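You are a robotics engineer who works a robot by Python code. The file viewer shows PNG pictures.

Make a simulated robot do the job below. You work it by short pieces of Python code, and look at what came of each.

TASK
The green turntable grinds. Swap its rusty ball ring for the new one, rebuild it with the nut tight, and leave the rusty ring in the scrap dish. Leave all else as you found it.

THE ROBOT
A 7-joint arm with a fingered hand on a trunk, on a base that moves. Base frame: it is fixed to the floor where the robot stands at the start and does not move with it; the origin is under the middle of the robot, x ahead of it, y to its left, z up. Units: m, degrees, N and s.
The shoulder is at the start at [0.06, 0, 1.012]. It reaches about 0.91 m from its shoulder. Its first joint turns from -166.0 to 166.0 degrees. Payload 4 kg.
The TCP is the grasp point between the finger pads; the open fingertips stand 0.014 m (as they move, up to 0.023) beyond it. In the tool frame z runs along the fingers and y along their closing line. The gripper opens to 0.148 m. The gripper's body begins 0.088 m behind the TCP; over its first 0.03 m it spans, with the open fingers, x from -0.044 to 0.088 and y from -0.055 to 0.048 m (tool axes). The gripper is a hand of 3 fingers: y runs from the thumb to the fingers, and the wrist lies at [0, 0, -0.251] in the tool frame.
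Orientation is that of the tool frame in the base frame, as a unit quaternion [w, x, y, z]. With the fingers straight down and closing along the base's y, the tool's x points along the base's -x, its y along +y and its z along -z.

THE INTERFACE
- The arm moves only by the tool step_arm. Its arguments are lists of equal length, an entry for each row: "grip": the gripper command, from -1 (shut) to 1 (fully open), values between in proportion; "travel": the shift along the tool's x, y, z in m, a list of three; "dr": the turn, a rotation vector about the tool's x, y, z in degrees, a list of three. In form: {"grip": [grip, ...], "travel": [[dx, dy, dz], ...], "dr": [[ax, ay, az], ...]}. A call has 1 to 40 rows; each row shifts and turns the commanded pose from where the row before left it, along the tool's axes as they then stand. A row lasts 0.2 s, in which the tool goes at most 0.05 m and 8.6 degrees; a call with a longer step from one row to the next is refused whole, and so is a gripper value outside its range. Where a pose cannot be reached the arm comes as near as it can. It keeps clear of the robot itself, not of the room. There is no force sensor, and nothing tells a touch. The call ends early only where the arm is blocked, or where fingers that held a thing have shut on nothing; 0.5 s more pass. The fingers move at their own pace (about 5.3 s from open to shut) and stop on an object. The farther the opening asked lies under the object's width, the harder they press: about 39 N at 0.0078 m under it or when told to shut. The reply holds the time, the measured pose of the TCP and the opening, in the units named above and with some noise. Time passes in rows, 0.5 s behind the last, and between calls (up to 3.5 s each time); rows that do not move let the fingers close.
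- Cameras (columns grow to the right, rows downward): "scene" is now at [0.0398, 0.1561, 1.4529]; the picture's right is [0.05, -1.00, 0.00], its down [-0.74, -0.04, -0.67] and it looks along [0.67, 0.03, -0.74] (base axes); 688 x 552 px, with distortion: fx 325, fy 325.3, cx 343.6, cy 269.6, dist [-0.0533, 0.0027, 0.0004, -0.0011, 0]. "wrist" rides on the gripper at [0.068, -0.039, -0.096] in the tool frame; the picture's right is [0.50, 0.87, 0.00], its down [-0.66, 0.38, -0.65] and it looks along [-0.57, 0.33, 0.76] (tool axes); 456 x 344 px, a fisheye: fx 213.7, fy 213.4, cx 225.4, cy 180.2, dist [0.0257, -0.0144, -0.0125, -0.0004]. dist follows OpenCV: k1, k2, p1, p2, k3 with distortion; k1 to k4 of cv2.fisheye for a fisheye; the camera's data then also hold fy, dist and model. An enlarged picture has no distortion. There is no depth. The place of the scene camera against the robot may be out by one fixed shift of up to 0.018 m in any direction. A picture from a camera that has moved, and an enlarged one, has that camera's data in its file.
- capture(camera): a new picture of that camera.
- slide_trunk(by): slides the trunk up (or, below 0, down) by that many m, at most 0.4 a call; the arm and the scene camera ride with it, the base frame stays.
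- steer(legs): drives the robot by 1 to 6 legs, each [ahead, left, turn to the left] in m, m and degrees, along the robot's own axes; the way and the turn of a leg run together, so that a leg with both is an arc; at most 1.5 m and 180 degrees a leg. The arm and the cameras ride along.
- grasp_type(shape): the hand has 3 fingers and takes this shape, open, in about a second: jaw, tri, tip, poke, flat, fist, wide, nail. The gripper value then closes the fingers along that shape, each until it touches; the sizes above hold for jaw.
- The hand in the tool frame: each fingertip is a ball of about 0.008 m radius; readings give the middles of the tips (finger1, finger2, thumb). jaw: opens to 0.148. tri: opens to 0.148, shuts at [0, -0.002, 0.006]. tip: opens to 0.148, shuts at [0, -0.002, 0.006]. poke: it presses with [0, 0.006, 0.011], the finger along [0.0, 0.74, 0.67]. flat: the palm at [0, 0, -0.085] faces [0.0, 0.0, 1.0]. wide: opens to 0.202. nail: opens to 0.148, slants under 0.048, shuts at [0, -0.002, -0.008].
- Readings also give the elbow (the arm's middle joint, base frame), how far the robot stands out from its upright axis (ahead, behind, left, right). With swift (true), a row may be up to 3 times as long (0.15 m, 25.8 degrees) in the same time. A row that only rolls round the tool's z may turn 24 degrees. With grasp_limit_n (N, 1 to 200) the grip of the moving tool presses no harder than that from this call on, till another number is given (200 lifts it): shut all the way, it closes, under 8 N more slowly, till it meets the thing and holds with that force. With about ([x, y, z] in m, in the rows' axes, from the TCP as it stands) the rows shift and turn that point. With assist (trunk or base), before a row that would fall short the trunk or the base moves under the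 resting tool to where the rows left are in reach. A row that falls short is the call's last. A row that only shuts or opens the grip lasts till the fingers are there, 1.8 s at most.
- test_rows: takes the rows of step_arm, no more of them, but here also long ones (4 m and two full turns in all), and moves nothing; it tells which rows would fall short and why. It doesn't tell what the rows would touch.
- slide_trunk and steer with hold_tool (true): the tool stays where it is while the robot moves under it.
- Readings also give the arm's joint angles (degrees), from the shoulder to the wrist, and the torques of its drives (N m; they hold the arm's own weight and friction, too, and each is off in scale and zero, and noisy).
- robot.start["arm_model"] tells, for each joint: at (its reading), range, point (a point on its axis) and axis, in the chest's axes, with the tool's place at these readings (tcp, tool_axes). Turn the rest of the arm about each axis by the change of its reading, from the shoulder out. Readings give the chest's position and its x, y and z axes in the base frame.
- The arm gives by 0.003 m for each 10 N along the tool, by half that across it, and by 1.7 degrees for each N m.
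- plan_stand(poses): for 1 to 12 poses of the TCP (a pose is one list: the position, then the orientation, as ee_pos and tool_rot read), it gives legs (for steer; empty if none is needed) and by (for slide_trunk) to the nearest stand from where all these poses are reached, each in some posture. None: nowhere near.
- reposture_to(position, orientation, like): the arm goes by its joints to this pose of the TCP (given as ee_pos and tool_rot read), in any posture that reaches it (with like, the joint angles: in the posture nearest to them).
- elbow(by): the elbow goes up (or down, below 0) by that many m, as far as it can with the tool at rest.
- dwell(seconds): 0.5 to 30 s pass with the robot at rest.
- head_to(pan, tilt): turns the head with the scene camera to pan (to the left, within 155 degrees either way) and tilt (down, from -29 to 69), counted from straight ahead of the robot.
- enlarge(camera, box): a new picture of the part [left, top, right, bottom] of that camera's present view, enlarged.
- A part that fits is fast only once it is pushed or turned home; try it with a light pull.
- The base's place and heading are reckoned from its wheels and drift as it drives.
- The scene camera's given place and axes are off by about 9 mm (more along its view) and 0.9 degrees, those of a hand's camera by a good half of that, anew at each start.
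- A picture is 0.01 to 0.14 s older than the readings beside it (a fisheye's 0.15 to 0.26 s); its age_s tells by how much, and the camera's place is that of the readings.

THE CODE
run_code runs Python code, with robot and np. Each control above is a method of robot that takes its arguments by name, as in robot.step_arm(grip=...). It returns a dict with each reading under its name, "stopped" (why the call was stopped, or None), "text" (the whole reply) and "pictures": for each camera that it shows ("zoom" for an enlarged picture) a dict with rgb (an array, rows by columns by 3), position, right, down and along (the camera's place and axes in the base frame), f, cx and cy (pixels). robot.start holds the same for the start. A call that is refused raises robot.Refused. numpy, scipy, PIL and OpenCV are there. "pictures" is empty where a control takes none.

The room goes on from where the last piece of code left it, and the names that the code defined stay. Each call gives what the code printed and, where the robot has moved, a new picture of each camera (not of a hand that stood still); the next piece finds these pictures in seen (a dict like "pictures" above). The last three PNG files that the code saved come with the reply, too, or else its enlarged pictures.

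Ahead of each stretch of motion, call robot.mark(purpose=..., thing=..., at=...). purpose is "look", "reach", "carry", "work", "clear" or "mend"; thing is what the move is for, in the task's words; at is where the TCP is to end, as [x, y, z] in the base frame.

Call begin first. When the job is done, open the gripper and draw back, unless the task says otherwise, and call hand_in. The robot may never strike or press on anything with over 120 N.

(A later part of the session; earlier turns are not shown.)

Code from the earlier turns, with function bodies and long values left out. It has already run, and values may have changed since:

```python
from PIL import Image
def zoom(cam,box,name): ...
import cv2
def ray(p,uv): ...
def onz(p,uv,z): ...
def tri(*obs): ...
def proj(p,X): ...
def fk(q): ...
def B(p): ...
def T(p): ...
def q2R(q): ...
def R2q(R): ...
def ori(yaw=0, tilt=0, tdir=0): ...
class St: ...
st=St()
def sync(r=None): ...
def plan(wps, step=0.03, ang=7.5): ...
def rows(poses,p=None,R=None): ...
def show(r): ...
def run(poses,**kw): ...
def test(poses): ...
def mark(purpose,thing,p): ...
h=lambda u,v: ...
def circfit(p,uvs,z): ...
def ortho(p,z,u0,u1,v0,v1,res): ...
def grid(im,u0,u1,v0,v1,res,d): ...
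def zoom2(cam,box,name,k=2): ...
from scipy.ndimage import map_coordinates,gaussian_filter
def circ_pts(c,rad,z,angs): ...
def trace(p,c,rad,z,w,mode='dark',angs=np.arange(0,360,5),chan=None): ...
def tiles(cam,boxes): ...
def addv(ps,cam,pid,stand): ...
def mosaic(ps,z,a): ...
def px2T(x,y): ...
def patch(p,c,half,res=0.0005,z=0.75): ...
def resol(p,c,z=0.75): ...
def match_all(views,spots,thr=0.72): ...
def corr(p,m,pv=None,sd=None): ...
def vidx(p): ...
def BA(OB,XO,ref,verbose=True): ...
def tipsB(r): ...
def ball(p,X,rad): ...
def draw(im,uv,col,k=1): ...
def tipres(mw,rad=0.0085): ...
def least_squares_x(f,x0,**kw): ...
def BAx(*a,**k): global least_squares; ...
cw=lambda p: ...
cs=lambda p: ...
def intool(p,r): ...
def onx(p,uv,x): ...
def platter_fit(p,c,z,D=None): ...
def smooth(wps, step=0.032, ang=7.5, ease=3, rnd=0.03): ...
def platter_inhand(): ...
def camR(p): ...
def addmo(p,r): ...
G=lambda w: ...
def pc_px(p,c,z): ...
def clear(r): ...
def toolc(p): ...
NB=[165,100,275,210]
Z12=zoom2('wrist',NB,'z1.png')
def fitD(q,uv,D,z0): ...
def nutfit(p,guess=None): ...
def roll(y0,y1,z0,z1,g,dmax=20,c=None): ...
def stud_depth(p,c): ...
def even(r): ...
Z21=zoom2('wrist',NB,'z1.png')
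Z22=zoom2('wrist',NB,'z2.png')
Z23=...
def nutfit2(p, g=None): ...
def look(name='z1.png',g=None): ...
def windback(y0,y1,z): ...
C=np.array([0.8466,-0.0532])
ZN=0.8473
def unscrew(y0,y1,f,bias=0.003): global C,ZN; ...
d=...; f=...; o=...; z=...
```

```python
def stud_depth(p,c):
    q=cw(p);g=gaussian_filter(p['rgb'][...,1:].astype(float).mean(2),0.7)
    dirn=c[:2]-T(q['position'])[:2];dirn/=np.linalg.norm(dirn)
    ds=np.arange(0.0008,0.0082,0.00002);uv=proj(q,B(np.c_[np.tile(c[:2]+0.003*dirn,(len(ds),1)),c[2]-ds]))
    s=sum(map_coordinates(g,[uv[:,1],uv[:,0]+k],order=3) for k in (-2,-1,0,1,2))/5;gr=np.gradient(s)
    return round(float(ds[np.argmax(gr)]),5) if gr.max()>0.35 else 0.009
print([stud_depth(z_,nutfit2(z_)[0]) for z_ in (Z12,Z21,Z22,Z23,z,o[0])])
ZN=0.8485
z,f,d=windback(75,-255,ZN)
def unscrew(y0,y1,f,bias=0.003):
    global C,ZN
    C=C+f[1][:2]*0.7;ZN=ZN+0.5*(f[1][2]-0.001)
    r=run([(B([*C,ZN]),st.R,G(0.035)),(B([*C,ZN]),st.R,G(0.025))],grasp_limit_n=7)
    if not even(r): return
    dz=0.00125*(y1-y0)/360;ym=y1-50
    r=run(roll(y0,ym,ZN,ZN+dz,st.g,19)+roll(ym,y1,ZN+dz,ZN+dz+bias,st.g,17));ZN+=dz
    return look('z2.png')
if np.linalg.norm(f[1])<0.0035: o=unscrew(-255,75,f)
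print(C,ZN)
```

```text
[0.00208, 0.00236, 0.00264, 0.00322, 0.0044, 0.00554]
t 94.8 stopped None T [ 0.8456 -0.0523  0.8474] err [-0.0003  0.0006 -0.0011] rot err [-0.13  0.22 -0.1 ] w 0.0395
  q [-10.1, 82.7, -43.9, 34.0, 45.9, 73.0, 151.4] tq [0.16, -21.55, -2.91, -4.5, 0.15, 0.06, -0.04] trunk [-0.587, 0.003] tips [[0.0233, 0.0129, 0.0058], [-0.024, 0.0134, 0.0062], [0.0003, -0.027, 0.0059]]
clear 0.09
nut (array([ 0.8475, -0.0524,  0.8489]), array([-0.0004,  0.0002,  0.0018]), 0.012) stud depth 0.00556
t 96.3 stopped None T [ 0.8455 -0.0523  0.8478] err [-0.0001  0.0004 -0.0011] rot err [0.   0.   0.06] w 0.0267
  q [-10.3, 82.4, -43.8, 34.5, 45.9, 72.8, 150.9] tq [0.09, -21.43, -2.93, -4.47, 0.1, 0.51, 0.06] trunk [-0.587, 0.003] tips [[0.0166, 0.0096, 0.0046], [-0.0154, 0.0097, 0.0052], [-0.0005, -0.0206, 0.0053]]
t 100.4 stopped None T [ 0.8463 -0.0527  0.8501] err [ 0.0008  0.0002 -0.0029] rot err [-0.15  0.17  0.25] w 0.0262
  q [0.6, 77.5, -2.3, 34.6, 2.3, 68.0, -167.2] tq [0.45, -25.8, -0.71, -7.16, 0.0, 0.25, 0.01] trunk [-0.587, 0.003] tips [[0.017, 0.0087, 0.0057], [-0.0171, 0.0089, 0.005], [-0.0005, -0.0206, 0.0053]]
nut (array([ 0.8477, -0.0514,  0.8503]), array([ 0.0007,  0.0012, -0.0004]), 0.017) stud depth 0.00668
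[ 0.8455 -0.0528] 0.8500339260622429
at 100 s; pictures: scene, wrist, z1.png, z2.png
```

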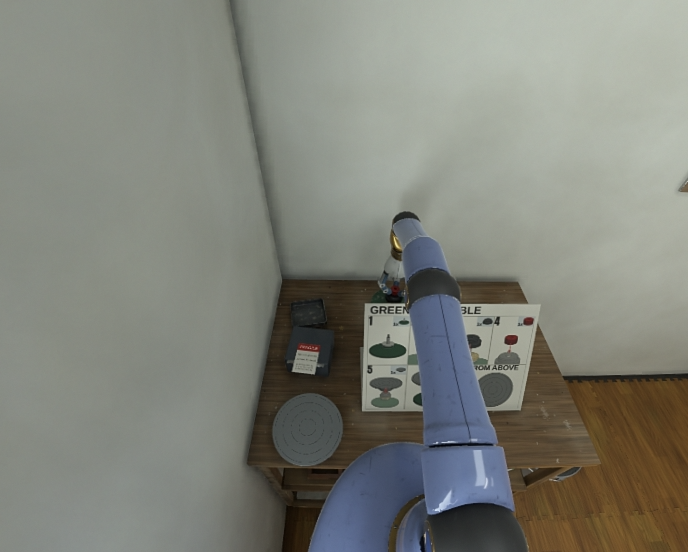

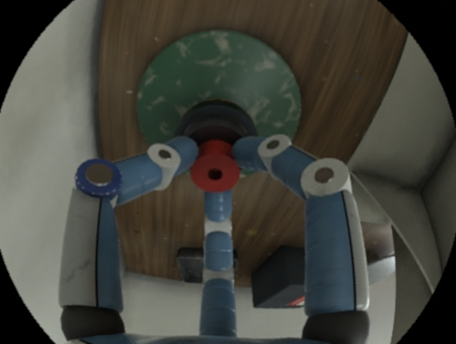

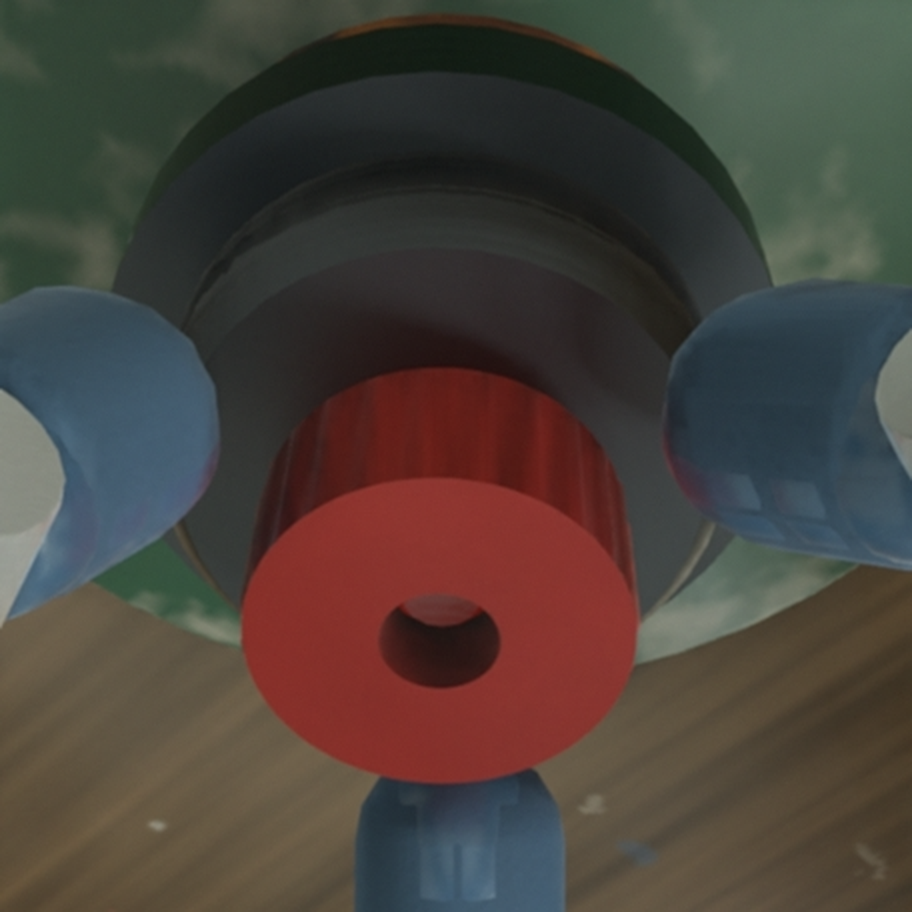

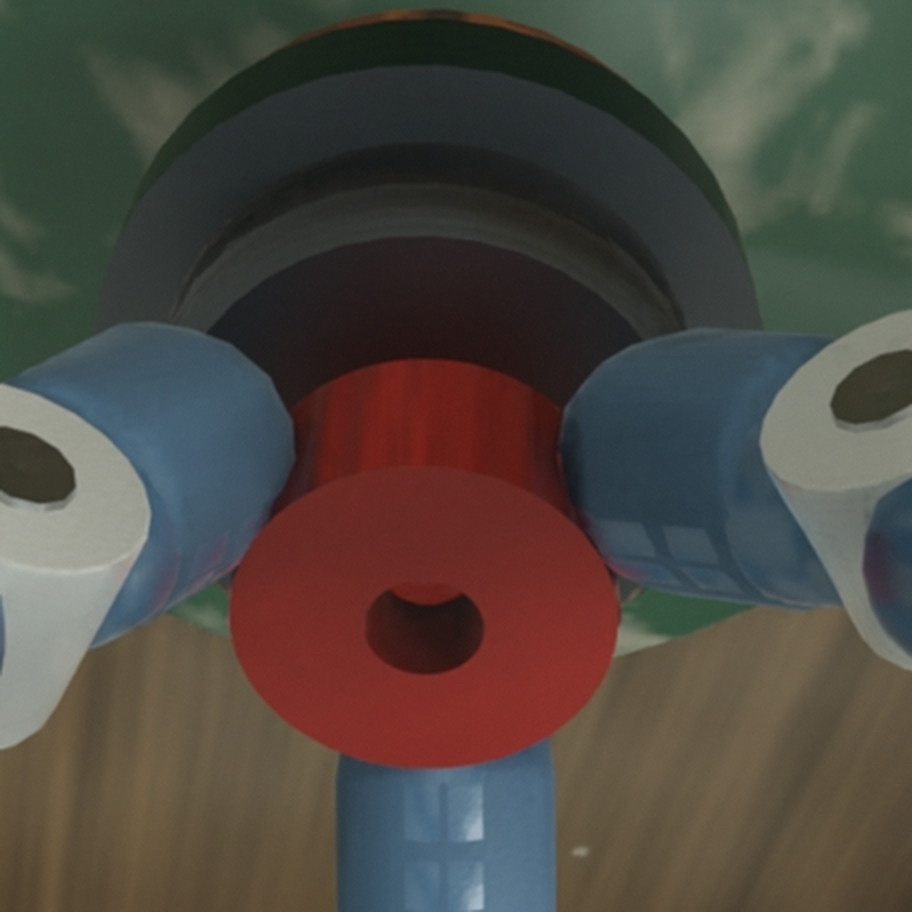

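```python
def flange_gap(p,c):
    # nut top above the hub's flange top, from the flange's near edge
    q=cw(p);im=p['rgb'].astype(float);g=gaussian_filter(im[...,2],0.7)
    dirn=c[:2]-T(q['position'])[:2];dirn/=np.linalg.norm(dirn)
    ds=np.arange(0.022,0.05,0.00002);uv=proj(q,B(np.c_[np.tile(c[:2]-0.029*dirn,(len(ds),1)),c[2]-ds]))
    ok=uv[:,1]>2;ds=ds[ok];uv=uv[ok]
    s=sum(map_coordinates(g,[uv[:,1],uv[:,0]+k],order=3) for k in range(-5,6))/11;gr=np.gradient(s)
    return round(float(ds[np.argmin(gr)]),5)
print([(stud_depth(z_,nutfit2(z_)[0]),flange_gap(z_,nutfit2(z_)[0])) for z_ in (Z12,Z21,Z22,Z23,z,o[0])])
NB=[165,95,275,205]
def look(name='z1.png',g=None):
    z=zoom2('wrist',NB,name);f=nutfit2(z,g);d=stud_depth(z,f[0]);print('nut',f,'stud depth',d,'gap',flange_gap(z,f[0]));return z,f,d
z,f,d=windback(75,-255,ZN)
if np.linalg.norm(f[1])<0.004: o=unscrew(-255,75,f)
print(C,ZN)
```

```text
[(0.00208, 0.02602), (0.00236, 0.02758), (0.00264, 0.02638), (0.00322, 0.02828), (0.00556, 0.03088), (0.00668, 0.03168)]
t 105.1 stopped None T [ 0.8454 -0.0522  0.8507] err [-0.0002  0.0005  0.0007] rot err [0.19 0.29 0.06] w 0.0389
  q [-10.5, 83.1, -45.5, 34.1, 47.8, 73.2, 150.8] tq [0.38, -21.47, -3.3, -4.45, 0.13, 0.07, -0.02] trunk [-0.587, 0.003] tips [[0.0237, 0.014, 0.0061], [-0.0233, 0.0142, 0.0059], [-0.0009, -0.0282, 0.0059]]
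clear 0.092
nut (array([ 0.8481, -0.053 ,  0.8492]), array([-0.0001, -0.0001,  0.0006]), 0.018) stud depth 0.00666 gap 0.03204
t 106.4 stopped None T [ 0.8452 -0.0519  0.85  ] err [-0.0003  0.0009  0.0002] rot err [-0.1   0.06  0.16] w 0.029
  q [-10.6, 83.1, -45.5, 34.3, 47.7, 73.0, 150.5] tq [-0.26, -20.94, -2.72, -3.39, 0.06, 0.7, -0.04] trunk [-0.587, 0.003] tips [[0.0172, 0.0097, 0.0042], [-0.0161, 0.0091, 0.0045], [0.0005, -0.0204, 0.005]]
t 110.5 stopped None T [ 0.8451 -0.0524  0.8536] err [-0.0003  0.0004 -0.0004] rot err [-0.01 -0.16  0.25] w 0.0275
  q [0.7, 76.5, -2.1, 36.0, 2.2, 67.4, -167.3] tq [0.43, -22.22, -0.75, -5.76, 0.0, 0.52, 0.02] trunk [-0.587, 0.003] tips [[0.0178, 0.0083, 0.0045], [-0.0161, 0.0091, 0.0045], [0.0003, -0.0206, 0.0057]]
nut (array([ 0.8461, -0.0523,  0.8529]), array([-0.0004, -0.0001,  0.0005]), 0.05) stud depth 0.009 gap 0.03374
[ 0.8454 -0.0529] 0.8509750489738152
at 110 s; pictures: scene, wrist, z1.png, z2.png
```

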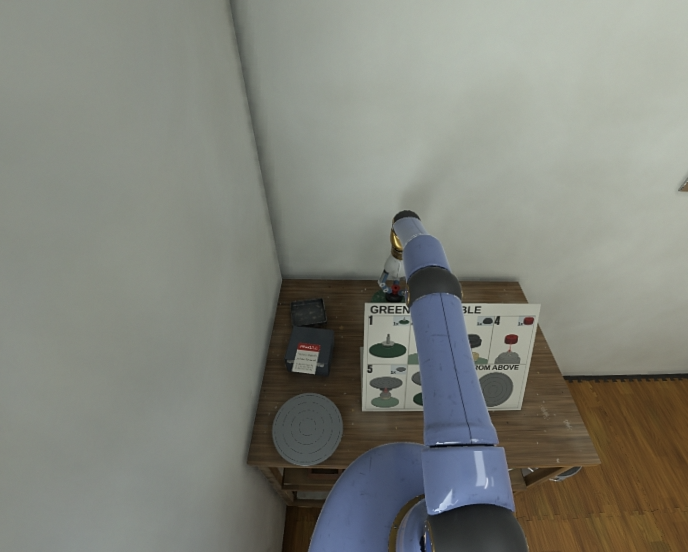

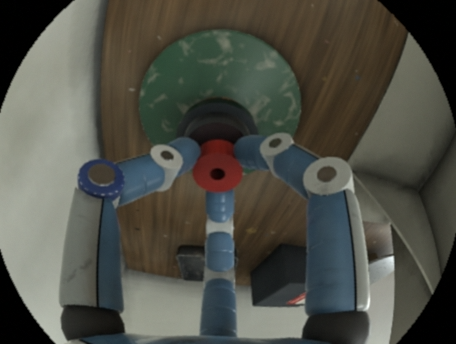

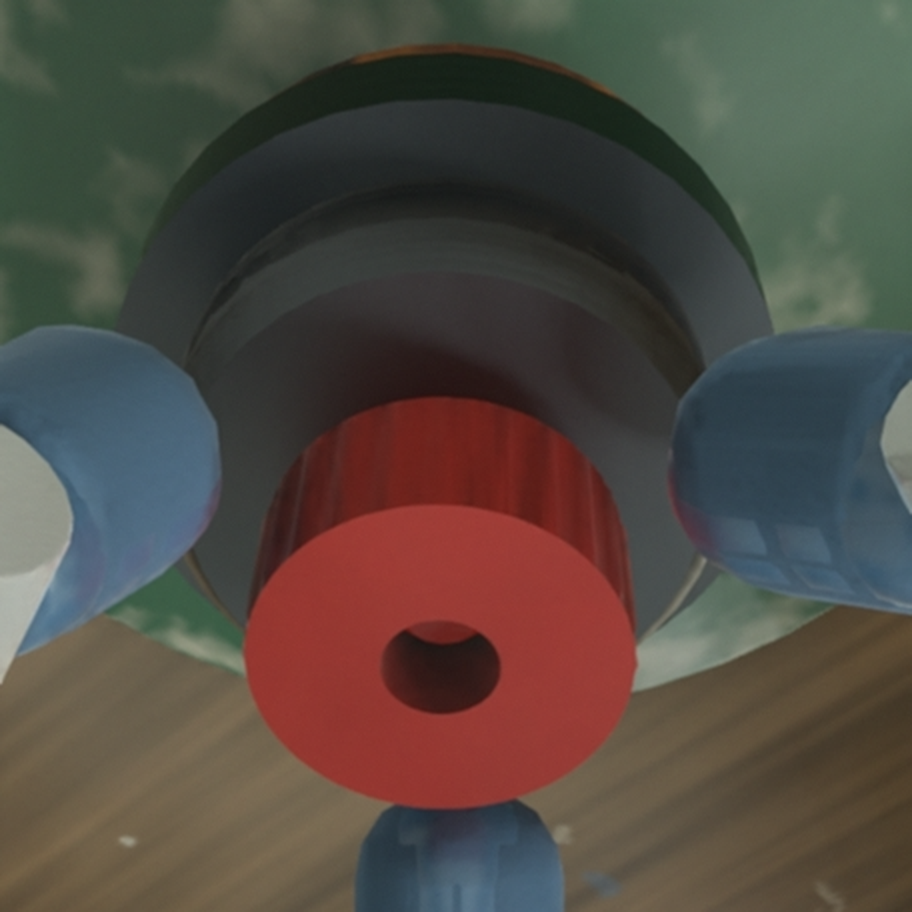

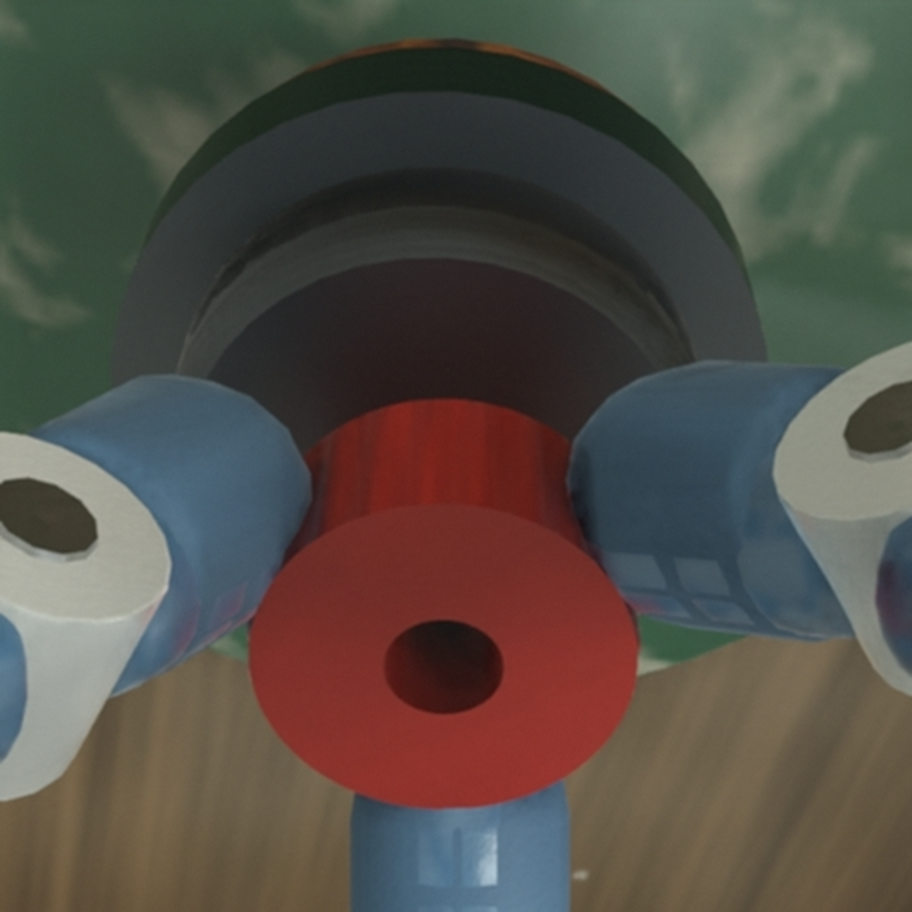

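```python
NP=np.array([0.79,0.09]);mark('carry','nut',B([*NP,0.773]))
r=run(plan([(B([*C,0.859]),None,None,0.0025)]))
z,f,d=look('z1.png')
if flange_gap(z,f[0])>0.0365 and abs(f[1][2])<0.002:
    r=run(smooth([(B([*C,0.878]),ori(75)),(B([0.83,0.0,0.88]),ori(65)),(B([*NP,0.85]),ori(55)),(B([*NP,0.785]),ori(50))],step=0.018,rnd=0.015));print(clear(r))
    z,f,d=look('z1.png');TN=tiles('wrist',[[60,0,170,110],[160,0,270,110],[260,0,370,110],[260,60,370,170],[60,60,170,170]]);ZNs=zoom2('scene',[345,265,425,330],'z2.png',1)
```

```text
t 111.5 stopped None T [ 0.8463 -0.0514  0.8583] err [ 0.0007  0.0016 -0.0007] rot err [-0.01 -0.16  0.25] w 0.0289
  q [-0.4, 76.1, -5.6, 36.0, 5.9, 67.9, -168.4] tq [0.33, -21.83, -0.93, -6.14, 0.19, 0.09, 0.02] trunk [-0.587, 0.003] tips [[0.0178, 0.0083, 0.0045], [-0.0168, 0.0097, 0.0044], [0.0004, -0.0204, 0.005]]
nut (array([ 0.847 , -0.0526,  0.8593]), array([-0.0005,  0.0006,  0.0005]), 0.018) stud depth 0.009 gap 0.03844
t 115.2 stopped None T [0.7883 0.0893 0.7847] err [-0.0015 -0.0009 -0.0003] rot err [-0.04 -0.16  0.05] w 0.029
  q [-16.3, 73.8, -9.0, 56.2, 11.2, 50.6, -133.4] tq [-0.04, -21.23, -1.38, -5.29, 0.19, 0.13, 0.02] trunk [-0.587, 0.003] tips [[0.0178, 0.0083, 0.0045], [-0.0169, 0.0098, 0.0042], [0.0004, -0.0204, 0.005]]
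0.059
nut (array([0.7889, 0.0898, 0.7851]), array([-0.0008, -0.0005,  0.002 ]), 0.144) stud depth 0.009 gap 0.02952
at 115 s; pictures: scene, wrist, z1.png, z2.png
```

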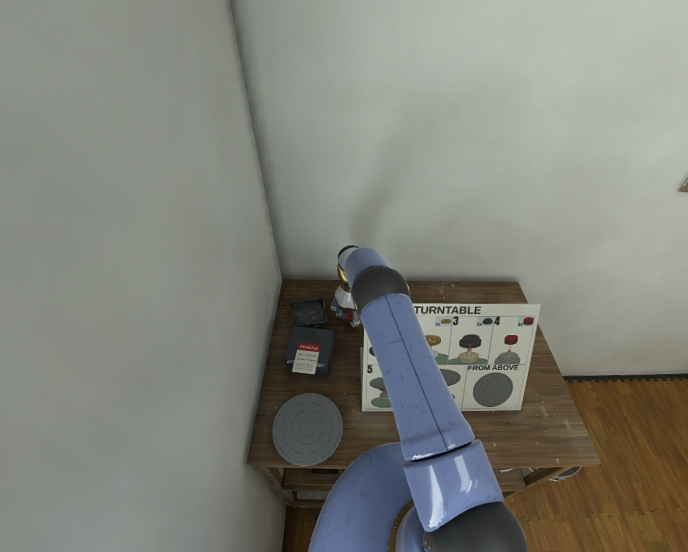

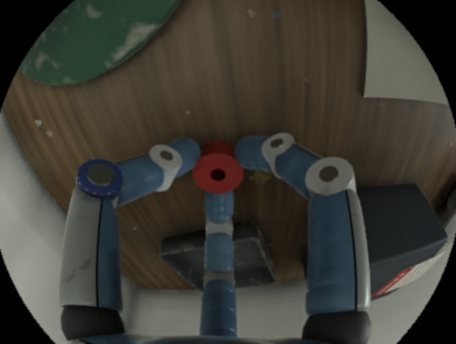

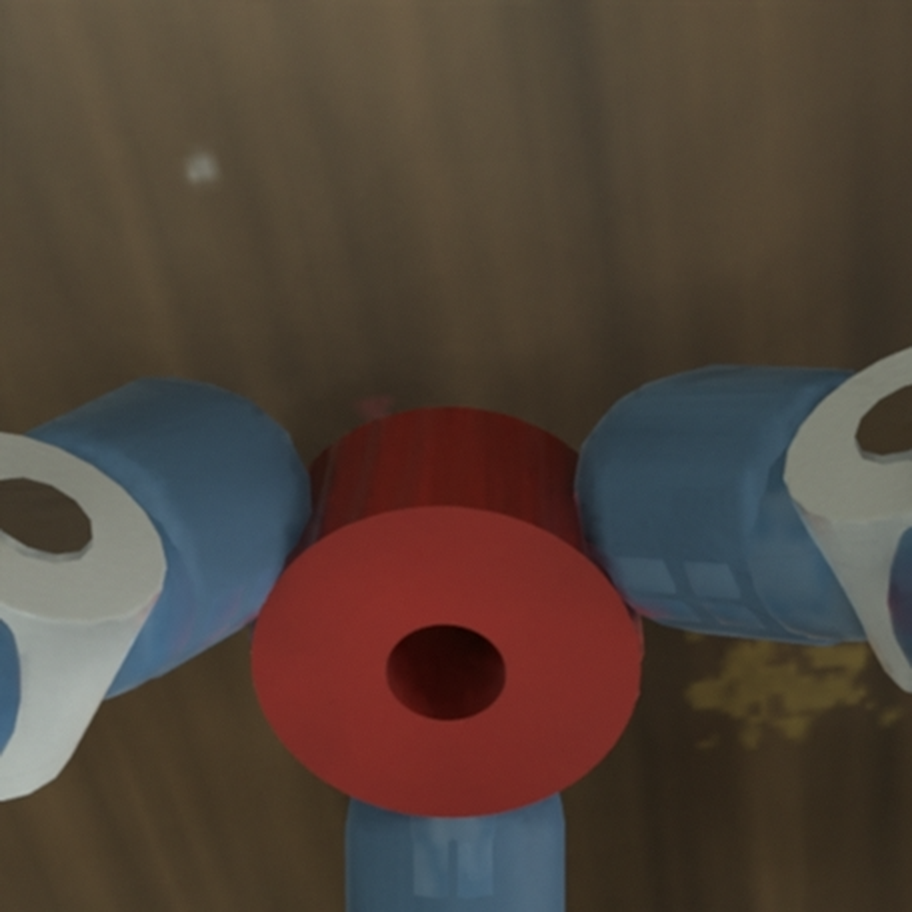

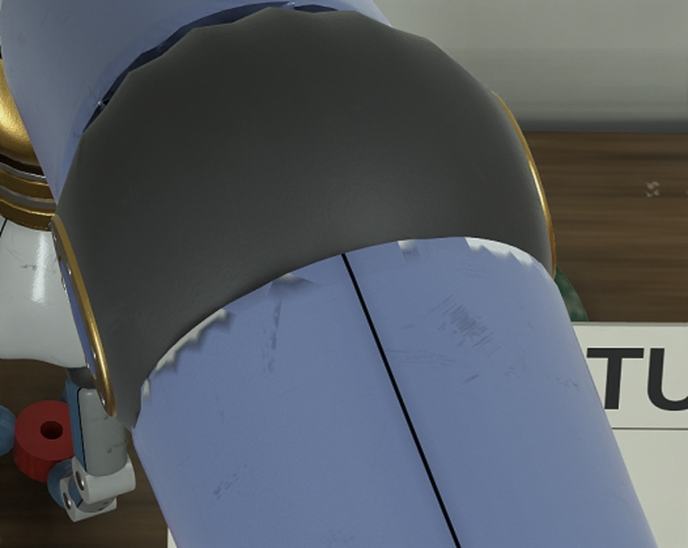

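```python
r=run(plan([(B([*NP,0.776]),None,None,0.005),(B([*NP,0.772]),None,None,0.002)]))
z,f,d=look('z1.png')
mark('clear','nut',B([*NP,0.80]))
r=run([(st.p,st.R,G(0.040))]+plan([(B([*NP,0.80]),None,G(0.040),0.01)]))
ZNP=zoom2('wrist',[165,70,275,180],'z1.png');NPm=nutfit2(ZNP,np.array([0,0,-0.027]));print(NPm)
mark('reach','hub',B([*C,0.82]))
r=run(smooth([(B([NP[0]+0.003,NP[1]-0.008,0.85]),ori(45),G(0.072)),(B([0.83,-0.01,0.875]),ori(35)),(B([*C,0.862]),ori(30))],step=0.022,rnd=0.02));print(clear(r))
ZH=zoom2('wrist',[160,60,280,180],'z2.png')
```

```text
t 116.4 stopped None T [0.7902 0.0897 0.7746] err [ 0.0003 -0.0003  0.0026] rot err [-0.03 -0.41 -0.05] w 0.0286
  q [-16.3, 75.3, -9.0, 54.9, 11.0, 50.1, -133.1] tq [-0.38, -17.23, -0.76, -3.2, 0.29, -0.17, 0.02] trunk [-0.587, 0.003] tips [[0.017, 0.0105, 0.005], [-0.0174, 0.0088, 0.0042], [0.0005, -0.019, 0.0049]]
nut (array([0.7887, 0.0914, 0.7745]), array([-0.0008,  0.001 ,  0.0008]), 0.051) stud depth 0.009 gap 0.04924
t 118.4 stopped None T [0.7894 0.0902 0.7999] err [-0.0006  0.0001 -0.0001] rot err [ 0.07 -0.36 -0.05] w 0.0406
  q [-16.3, 71.6, -8.7, 57.7, 10.5, 51.1, -133.1] tq [0.29, -20.5, -1.23, -5.29, 0.09, 0.13, 0.02] trunk [-0.587, 0.003] tips [[0.0238, 0.0139, 0.0063], [-0.0241, 0.0137, 0.0056], [-0.0002, -0.028, 0.0067]]
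(array([0.7893, 0.087 , 0.7742]), array([-0.001 , -0.0034, -0.0249]), 0.219)
t 121.3 stopped None T [ 0.846  -0.0534  0.8618] err [ 0.0007 -0.0005 -0.0002] rot err [0.03 0.25 0.33] w 0.0714
  q [-2.5, 76.6, -13.2, 35.3, 13.8, 69.2, -125.9] tq [0.01, -22.22, -0.85, -5.45, 0.14, -0.03, -0.06] trunk [-0.587, 0.003] tips [[0.0369, 0.0219, 0.0067], [-0.0385, 0.0218, 0.0065], [0.0002, -0.0437, 0.0061]]
0.115
at 121 s; pictures: scene, wrist, z1.png, z2.png
```

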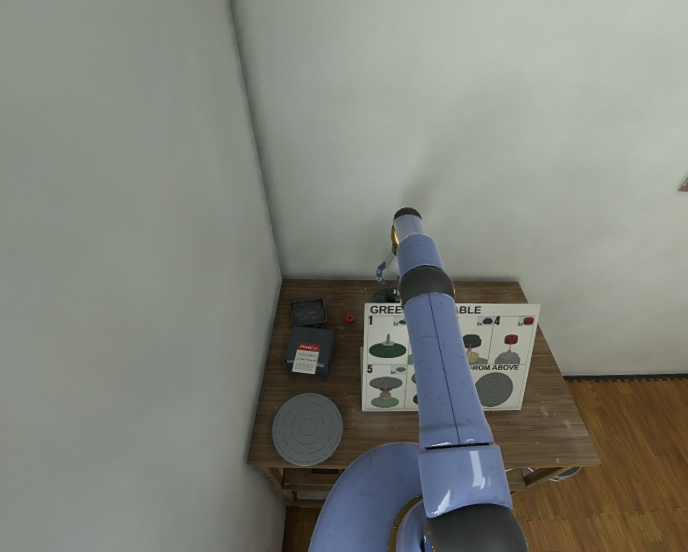

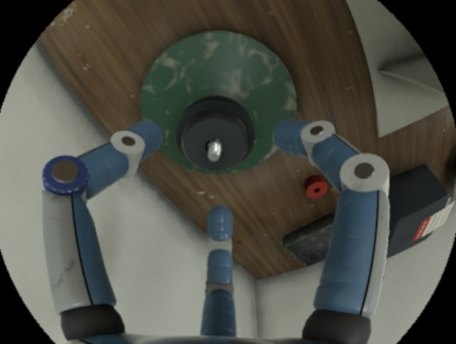

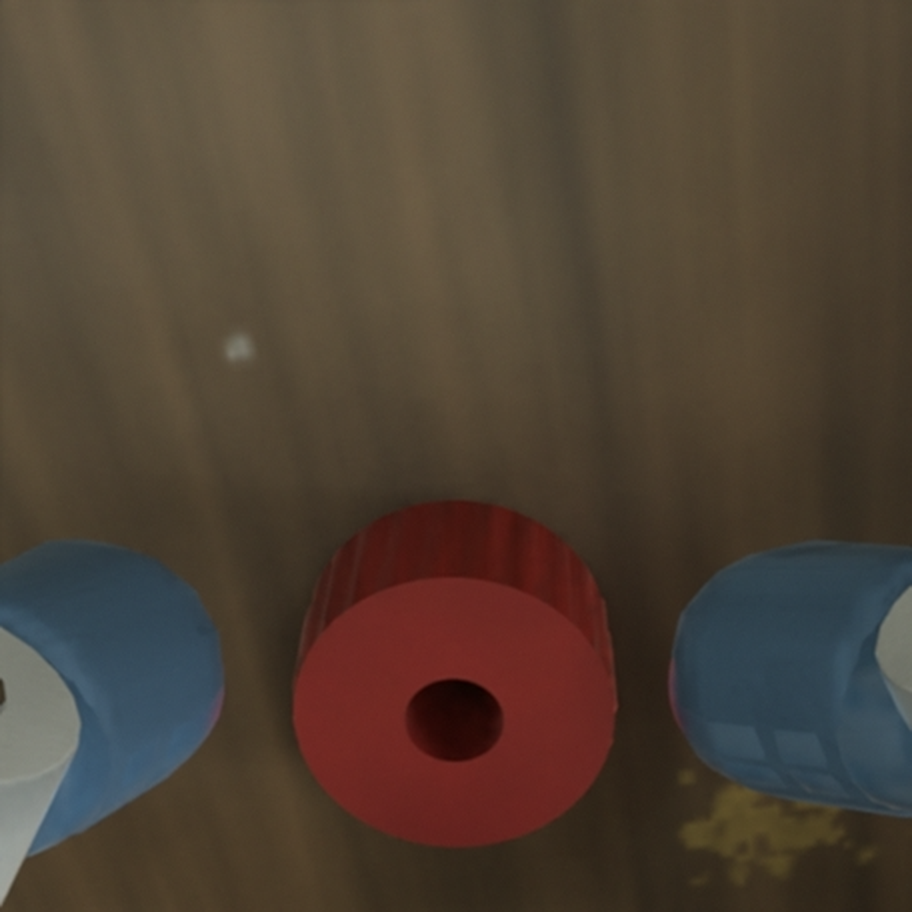

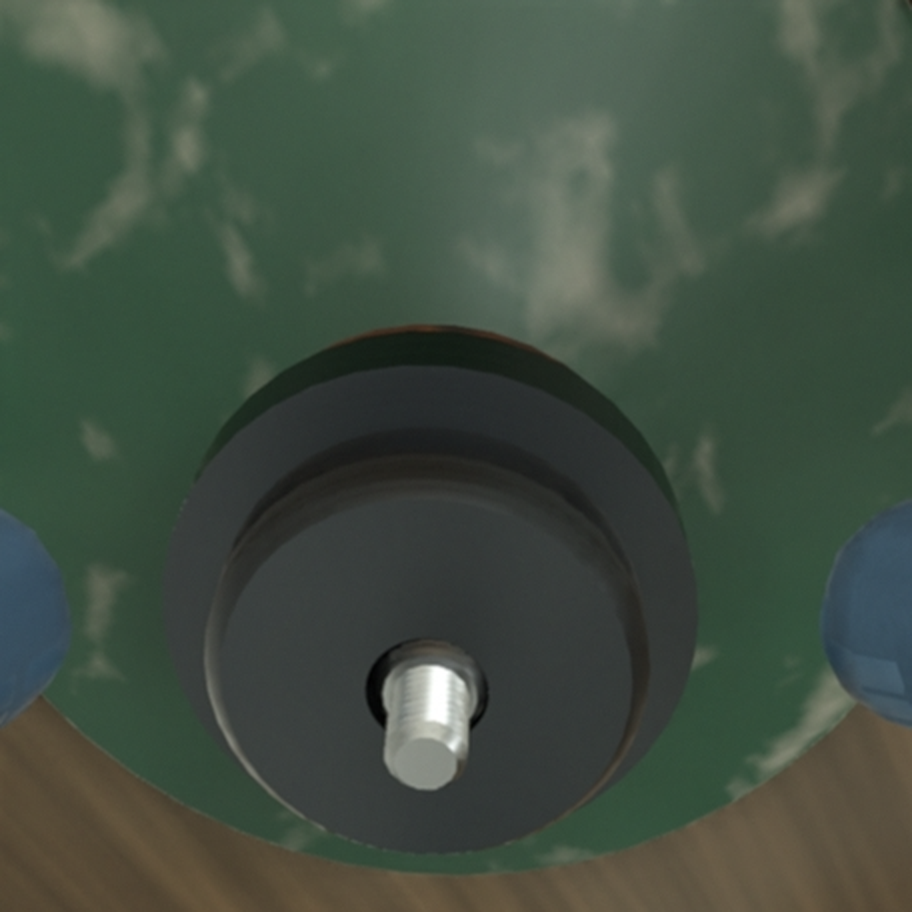

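```python
q=cw(ZH);tc=T(toolc(ZH)[0]);print(tc)
fl=[(166,600),(696,600),(430,364),(250,435),(605,435),(330,383),(530,384)]
for nm,pts,zs in (('stud',[(399,764),(457,764),(428,737),(428,790)],(0.841,0.843)),('hole',[(366,690),(489,690),(428,637),(383,652),(473,652)],(0.829,0.831)),('top',[(225,670),(631,680),(428,497),(428,854)],(0.829,0.831)),('cham',[(205,660),(651,660),(428,453),(300,494),(556,494)],(0.824,0.827)),('flange',fl,(0.815,0.818)),('flange bot',[(430,330),(330,349),(540,352),(225,430),(640,432)],(0.805,0.808))):
    for z in zs: print(nm,z,circfit(q,[h(*u) for u in pts],z))
print(fitD(q,np.array([h(*u) for u in fl]),0.058,0.817))
ZBH=zoom2('wrist',[125,15,315,185],None);NPm=nutfit(ZNP);print(NPm)
```

```text
[ 0.8458 -0.0534  0.8596]
stud 0.841 (array([ 0.8484, -0.0527]), np.float64(0.0058), 0.00014)
stud 0.843 (array([ 0.8476, -0.0539]), np.float64(0.0057), 0.00014)
hole 0.829 (array([ 0.8483, -0.0535]), np.float64(0.0125), 9e-05)
hole 0.831 (array([ 0.8476, -0.0545]), np.float64(0.0123), 9e-05)
top 0.829 (array([ 0.8484, -0.0533]), np.float64(0.0413), 0.00016)
top 0.831 (array([ 0.8477, -0.0543]), np.float64(0.0406), 0.00016)
cham 0.824 (array([ 0.8487, -0.0529]), np.float64(0.0463), 0.00024)
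cham 0.827 (array([ 0.8477, -0.0544]), np.float64(0.0452), 0.00023)
flange 0.815 (array([ 0.8489, -0.0524]), np.float64(0.0573), 0.0003)
flange 0.818 (array([ 0.8479, -0.0538]), np.float64(0.0561), 0.00029)
flange bot 0.805 (array([ 0.8485, -0.0528]), np.float64(0.0569), 5e-05)
flange bot 0.808 (array([ 0.8476, -0.0541]), np.float64(0.0558), 5e-05)
(array([ 0.8494, -0.0516,  0.8145]), 0.179)
(array([0.7902, 0.0927, 0.7761]), array([-0.    ,  0.0022, -0.023 ]), 0.014)
at 121 s; pictures: 220_zoom.png
```

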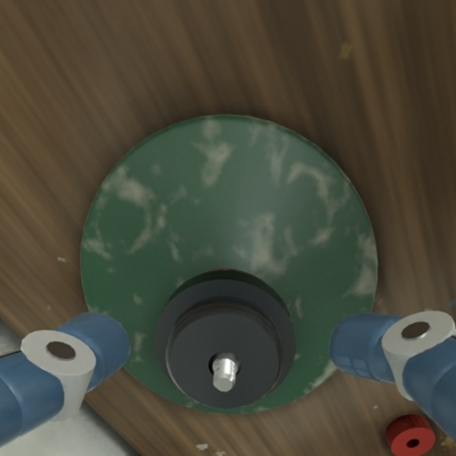

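```python
C=np.array([0.8475,-0.0525])
r=run(smooth([(B([*C,0.8205]),ori(30))],step=0.013,ease=2));print(clear(r))
HB=[150,95,290,235]
ZH2=zoom2('wrist',HB,'z1.png');print(T(toolc(ZH2)[0]))
def genfit(p,g,D,mode='abs',chan=None,angs=np.arange(0,360,4),ws=(0.0015,0.0008,0.0004)):
    q=cw(p);t=T(toolc(p)[0]);c=t+g
    for w in ws:
        uv=trace(q,c[:2],D/2,c[2],w,mode,angs=angs,chan=chan);c,e=fitD(q,uv,D,c[2])
    return c,c-t,e
def over(p,circs,name):
    im=cv2.resize(p['rgb'],None,fx=2,fy=2,interpolation=cv2.INTER_CUBIC);im=(255*(im/255.)**0.75).astype(np.uint8)
    for c,D,col in circs: draw(im,proj(cw(p),circ_pts(c[:2],D/2,c[2],np.arange(0,360,8))),col,2)
    Image.fromarray(im).save(name)
f=genfit(ZH2,np.array([0,0,-0.003]),0.058,chan=[0.3,-1,1]);print(f)
over(ZH2,[(f[0],0.058,(255,255,0)),(f[0]+[0,0,0.027],0.006,(255,0,0))],'z1.png')
```

```text
t 122.8 stopped None T [ 0.8475 -0.0517  0.8191] err [-0.0001  0.0008 -0.0014] rot err [0.03 0.25 0.33] w 0.0714
  q [-1.8, 83.1, -12.7, 29.2, 13.6, 68.5, -125.0] tq [0.05, -22.5, -0.95, -5.55, 0.16, -0.02, -0.02] trunk [-0.587, 0.003] tips [[0.0369, 0.0219, 0.0067], [-0.0385, 0.0218, 0.0065], [0.0002, -0.0437, 0.0061]]
0.078
[ 0.8486 -0.0521  0.8194]
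(array([ 0.849 , -0.0501,  0.8145]), array([ 0.0004,  0.002 , -0.0048]), 0.048)
at 123 s; pictures: scene, wrist, z1.png
```

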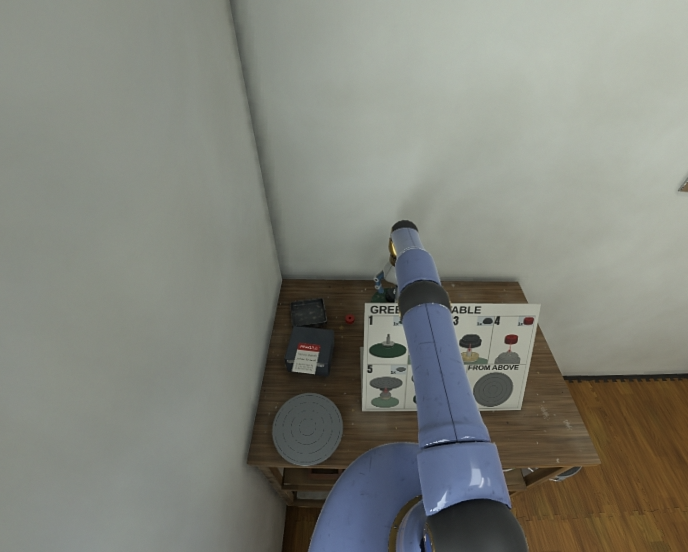

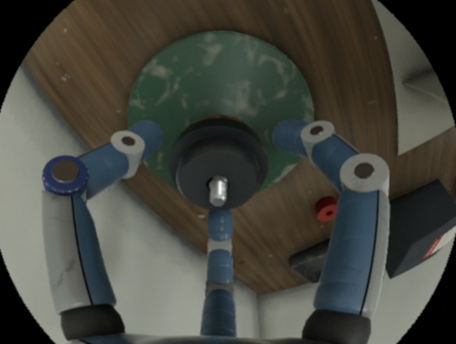

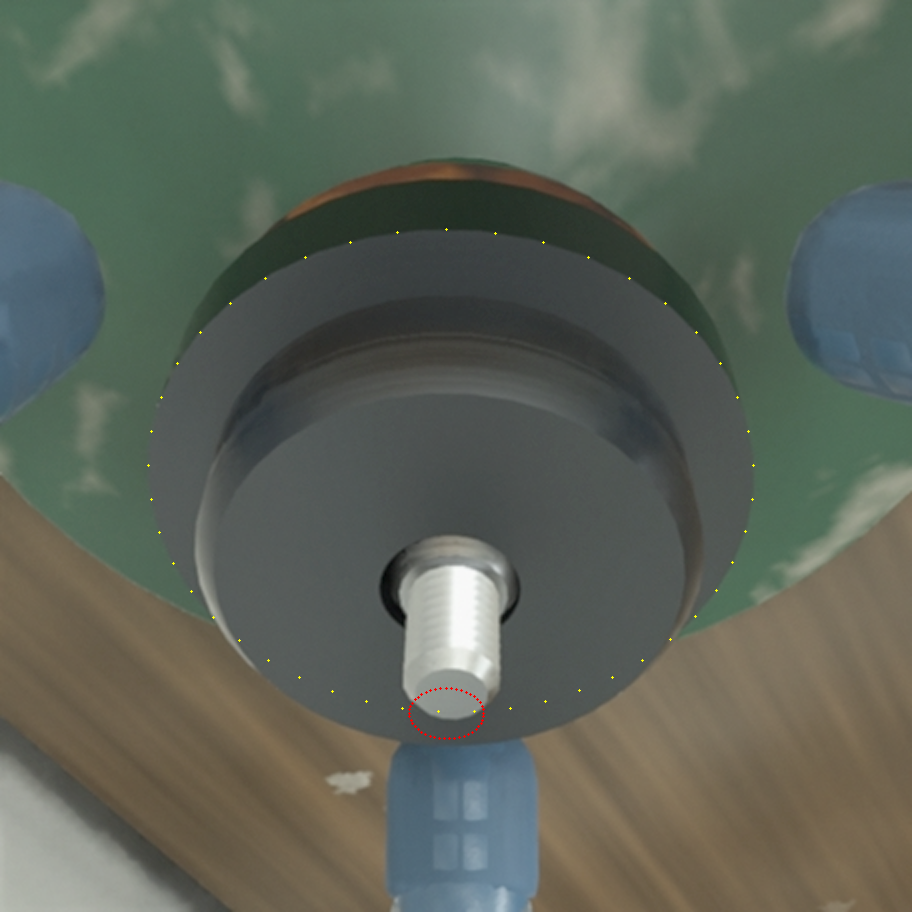

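```python
C=C+[0,0.001];ZHg=0.8193
r=run([(B([*C,ZHg]),st.R,G(0.066)),(B([*C,ZHg]),st.R,G(0.054))],grasp_limit_n=8)
ZH3=zoom2('wrist',HB,'z1.png');print(genfit(ZH3,np.array([0,0,-0.003]),0.0575,chan=[0.3,-1,1]))
HP=np.array([0.80,-0.195]);mark('carry','hub',B([*HP,0.773]))
if even(r):
    r=run(plan([(B([*C,0.835]),None,None,0.004)]))
    ZH4=zoom2('wrist',HB,'z2.png');print(genfit(ZH4,np.array([0,0,-0.003]),0.0575,chan=[0.3,-1,1]))
```

```text
t 124.2 stopped None T [ 0.8478 -0.0529  0.8185] err [ 0.0005 -0.0013 -0.0008] rot err [-0.04  0.11  0.33] w 0.0549
  q [-1.8, 83.3, -12.7, 29.0, 13.6, 68.5, -125.0] tq [0.17, -22.45, -1.15, -6.15, 0.17, 0.04, -0.03] trunk [-0.587, 0.003] tips [[0.0302, 0.0183, 0.006], [-0.0289, 0.0169, 0.0052], [0.0, -0.0355, 0.006]]
(array([ 0.8489, -0.0513,  0.8149]), array([ 0.0012,  0.0017, -0.0033]), 0.216)
t 125.5 stopped None T [ 0.8488 -0.051   0.8349] err [ 0.0012  0.0007 -0.0001] rot err [0.03 0.25 0.33] w 0.0555
  q [-2.0, 81.0, -12.6, 30.8, 13.3, 69.0, -125.1] tq [-0.25, -22.82, -0.93, -6.73, 0.32, -0.03, 0.0] trunk [-0.587, 0.003] tips [[0.03, 0.0172, 0.0056], [-0.0289, 0.0169, 0.0052], [0.0, -0.0348, 0.0047]]
(array([ 0.8495, -0.0478,  0.8325]), array([ 0.0006,  0.0015, -0.0027]), 0.183)
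at 125 s; pictures: scene, wrist, z1.png, z2.png
```

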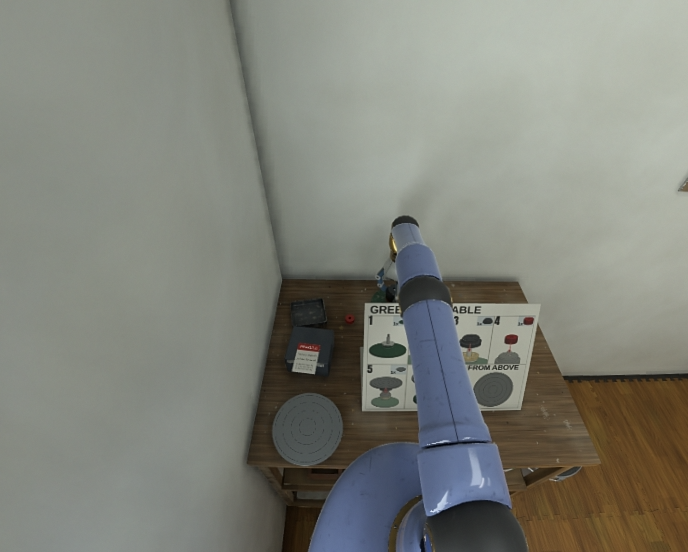

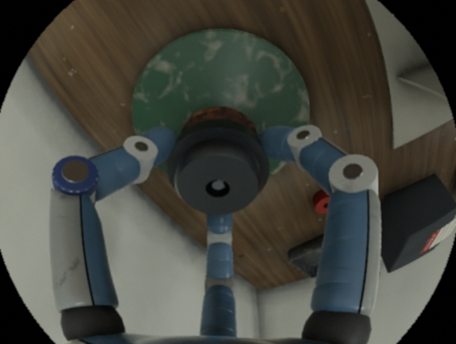

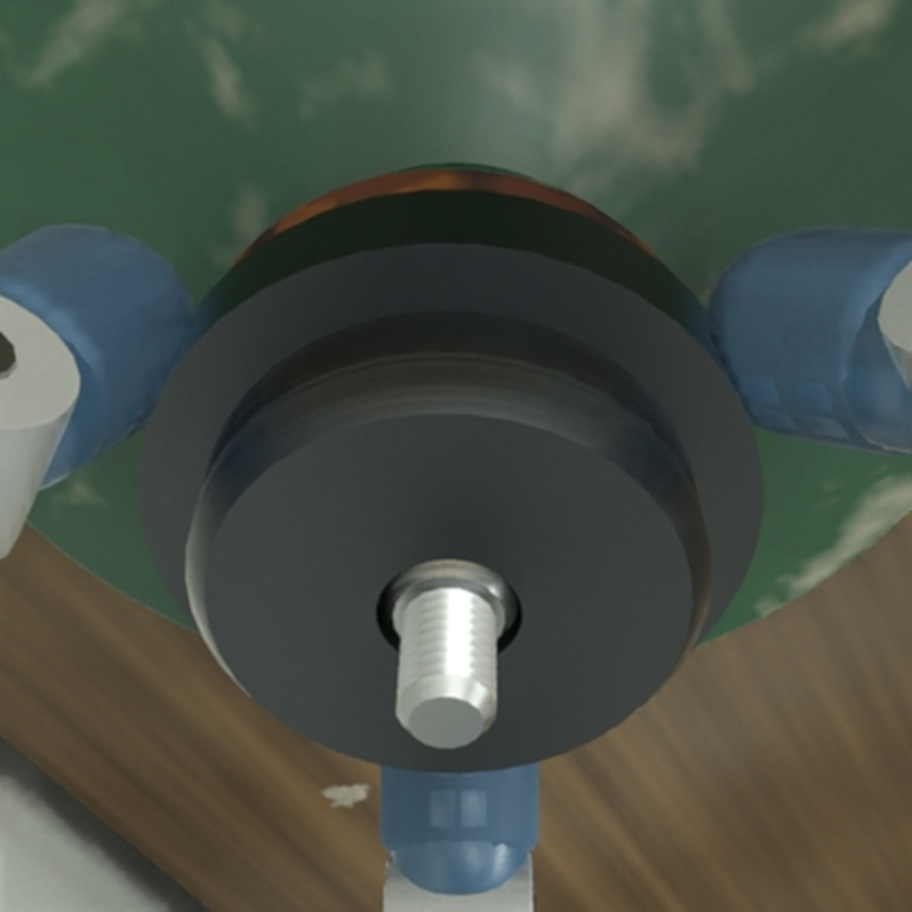

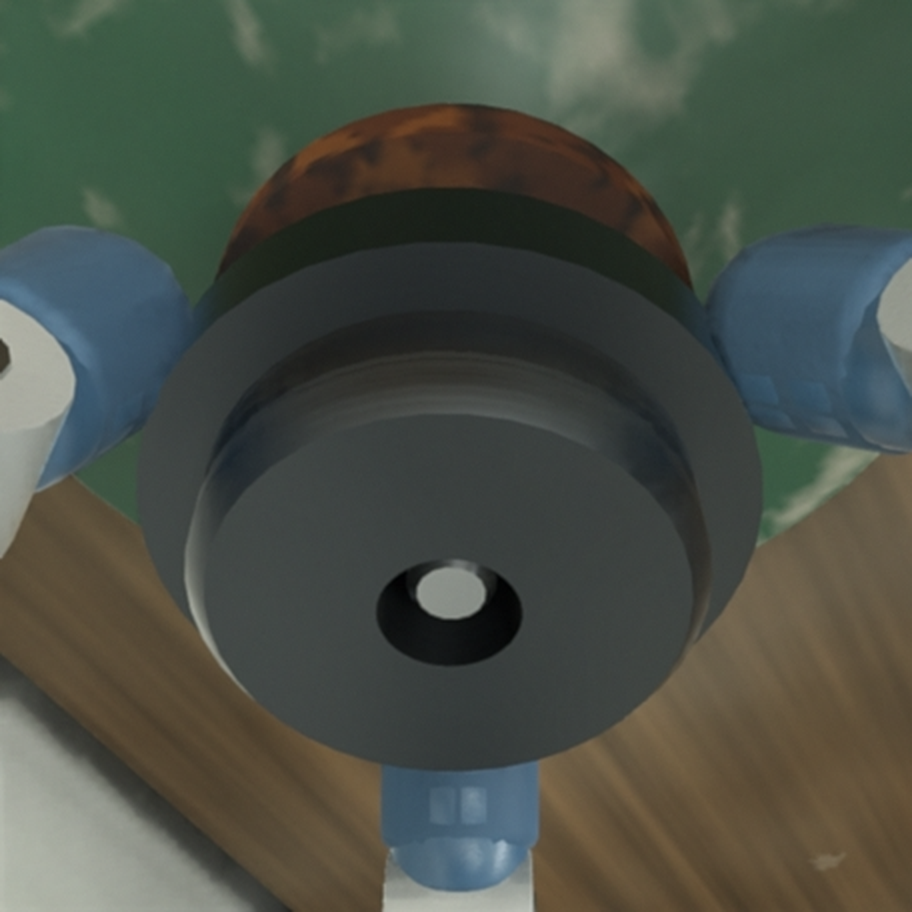

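```python
r=run(plan([(B([*C,0.862]),None,None,0.007)]))
ZH5=zoom2('wrist',[125,15,315,235],'z1.png')
r=run(smooth([(B([C[0]-0.003,C[1]-0.01,0.875]),ori(28)),(B([0.82,-0.15,0.868]),ori(15)),(B([*HP,0.835]),ori(5)),(B([*HP,0.781]),ori(0))],step=0.018,rnd=0.015));print(clear(r))
if clear(r)>0.02:
    r=run(plan([(B([*HP,0.7715]),None,None,0.003)]));print(clear(r))
ZH6=zoom2('wrist',HB,'z2.png')
```

```text
t 126.8 stopped None T [ 0.8478 -0.0514  0.8612] err [ 0.0003  0.0002 -0.0008] rot err [-0.04  0.11  0.33] w 0.0555
  q [-2.2, 77.5, -12.5, 33.3, 13.0, 70.0, -125.3] tq [0.72, -22.58, -1.38, -6.09, 0.09, 0.05, 0.02] trunk [-0.587, 0.003] tips [[0.0298, 0.0175, 0.0051], [-0.0289, 0.0169, 0.0052], [0.0, -0.0348, 0.0047]]
t 130.4 stopped None T [ 0.8009 -0.1948  0.7807] err [ 0.0009  0.0003 -0.0003] rot err [-0.11 -0.12  0.39] w 0.0556
  q [8.4, 79.2, -16.2, 46.2, 19.2, 56.5, -112.7] tq [0.04, -22.61, -1.54, -5.48, 0.15, -0.03, 0.0] trunk [-0.587, 0.003] tips [[0.0298, 0.0175, 0.0051], [-0.0289, 0.0169, 0.0052], [0.0, -0.0346, 0.0056]]
0.055
t 131.3 stopped None T [ 0.8009 -0.1953  0.7743] err [ 0.0009 -0.0002  0.0028] rot err [ 0.02 -0.23  0.5 ] w 0.0557
  q [8.5, 80.1, -16.1, 45.3, 19.2, 56.3, -112.6] tq [0.86, -16.78, -1.22, -3.73, 0.0, -0.04, -0.01] trunk [-0.587, 0.003] tips [[0.0298, 0.0175, 0.0051], [-0.0289, 0.0169, 0.0052], [0.0, -0.0346, 0.0056]]
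0.05
at 131 s; pictures: scene, wrist, z1.png, z2.png
```

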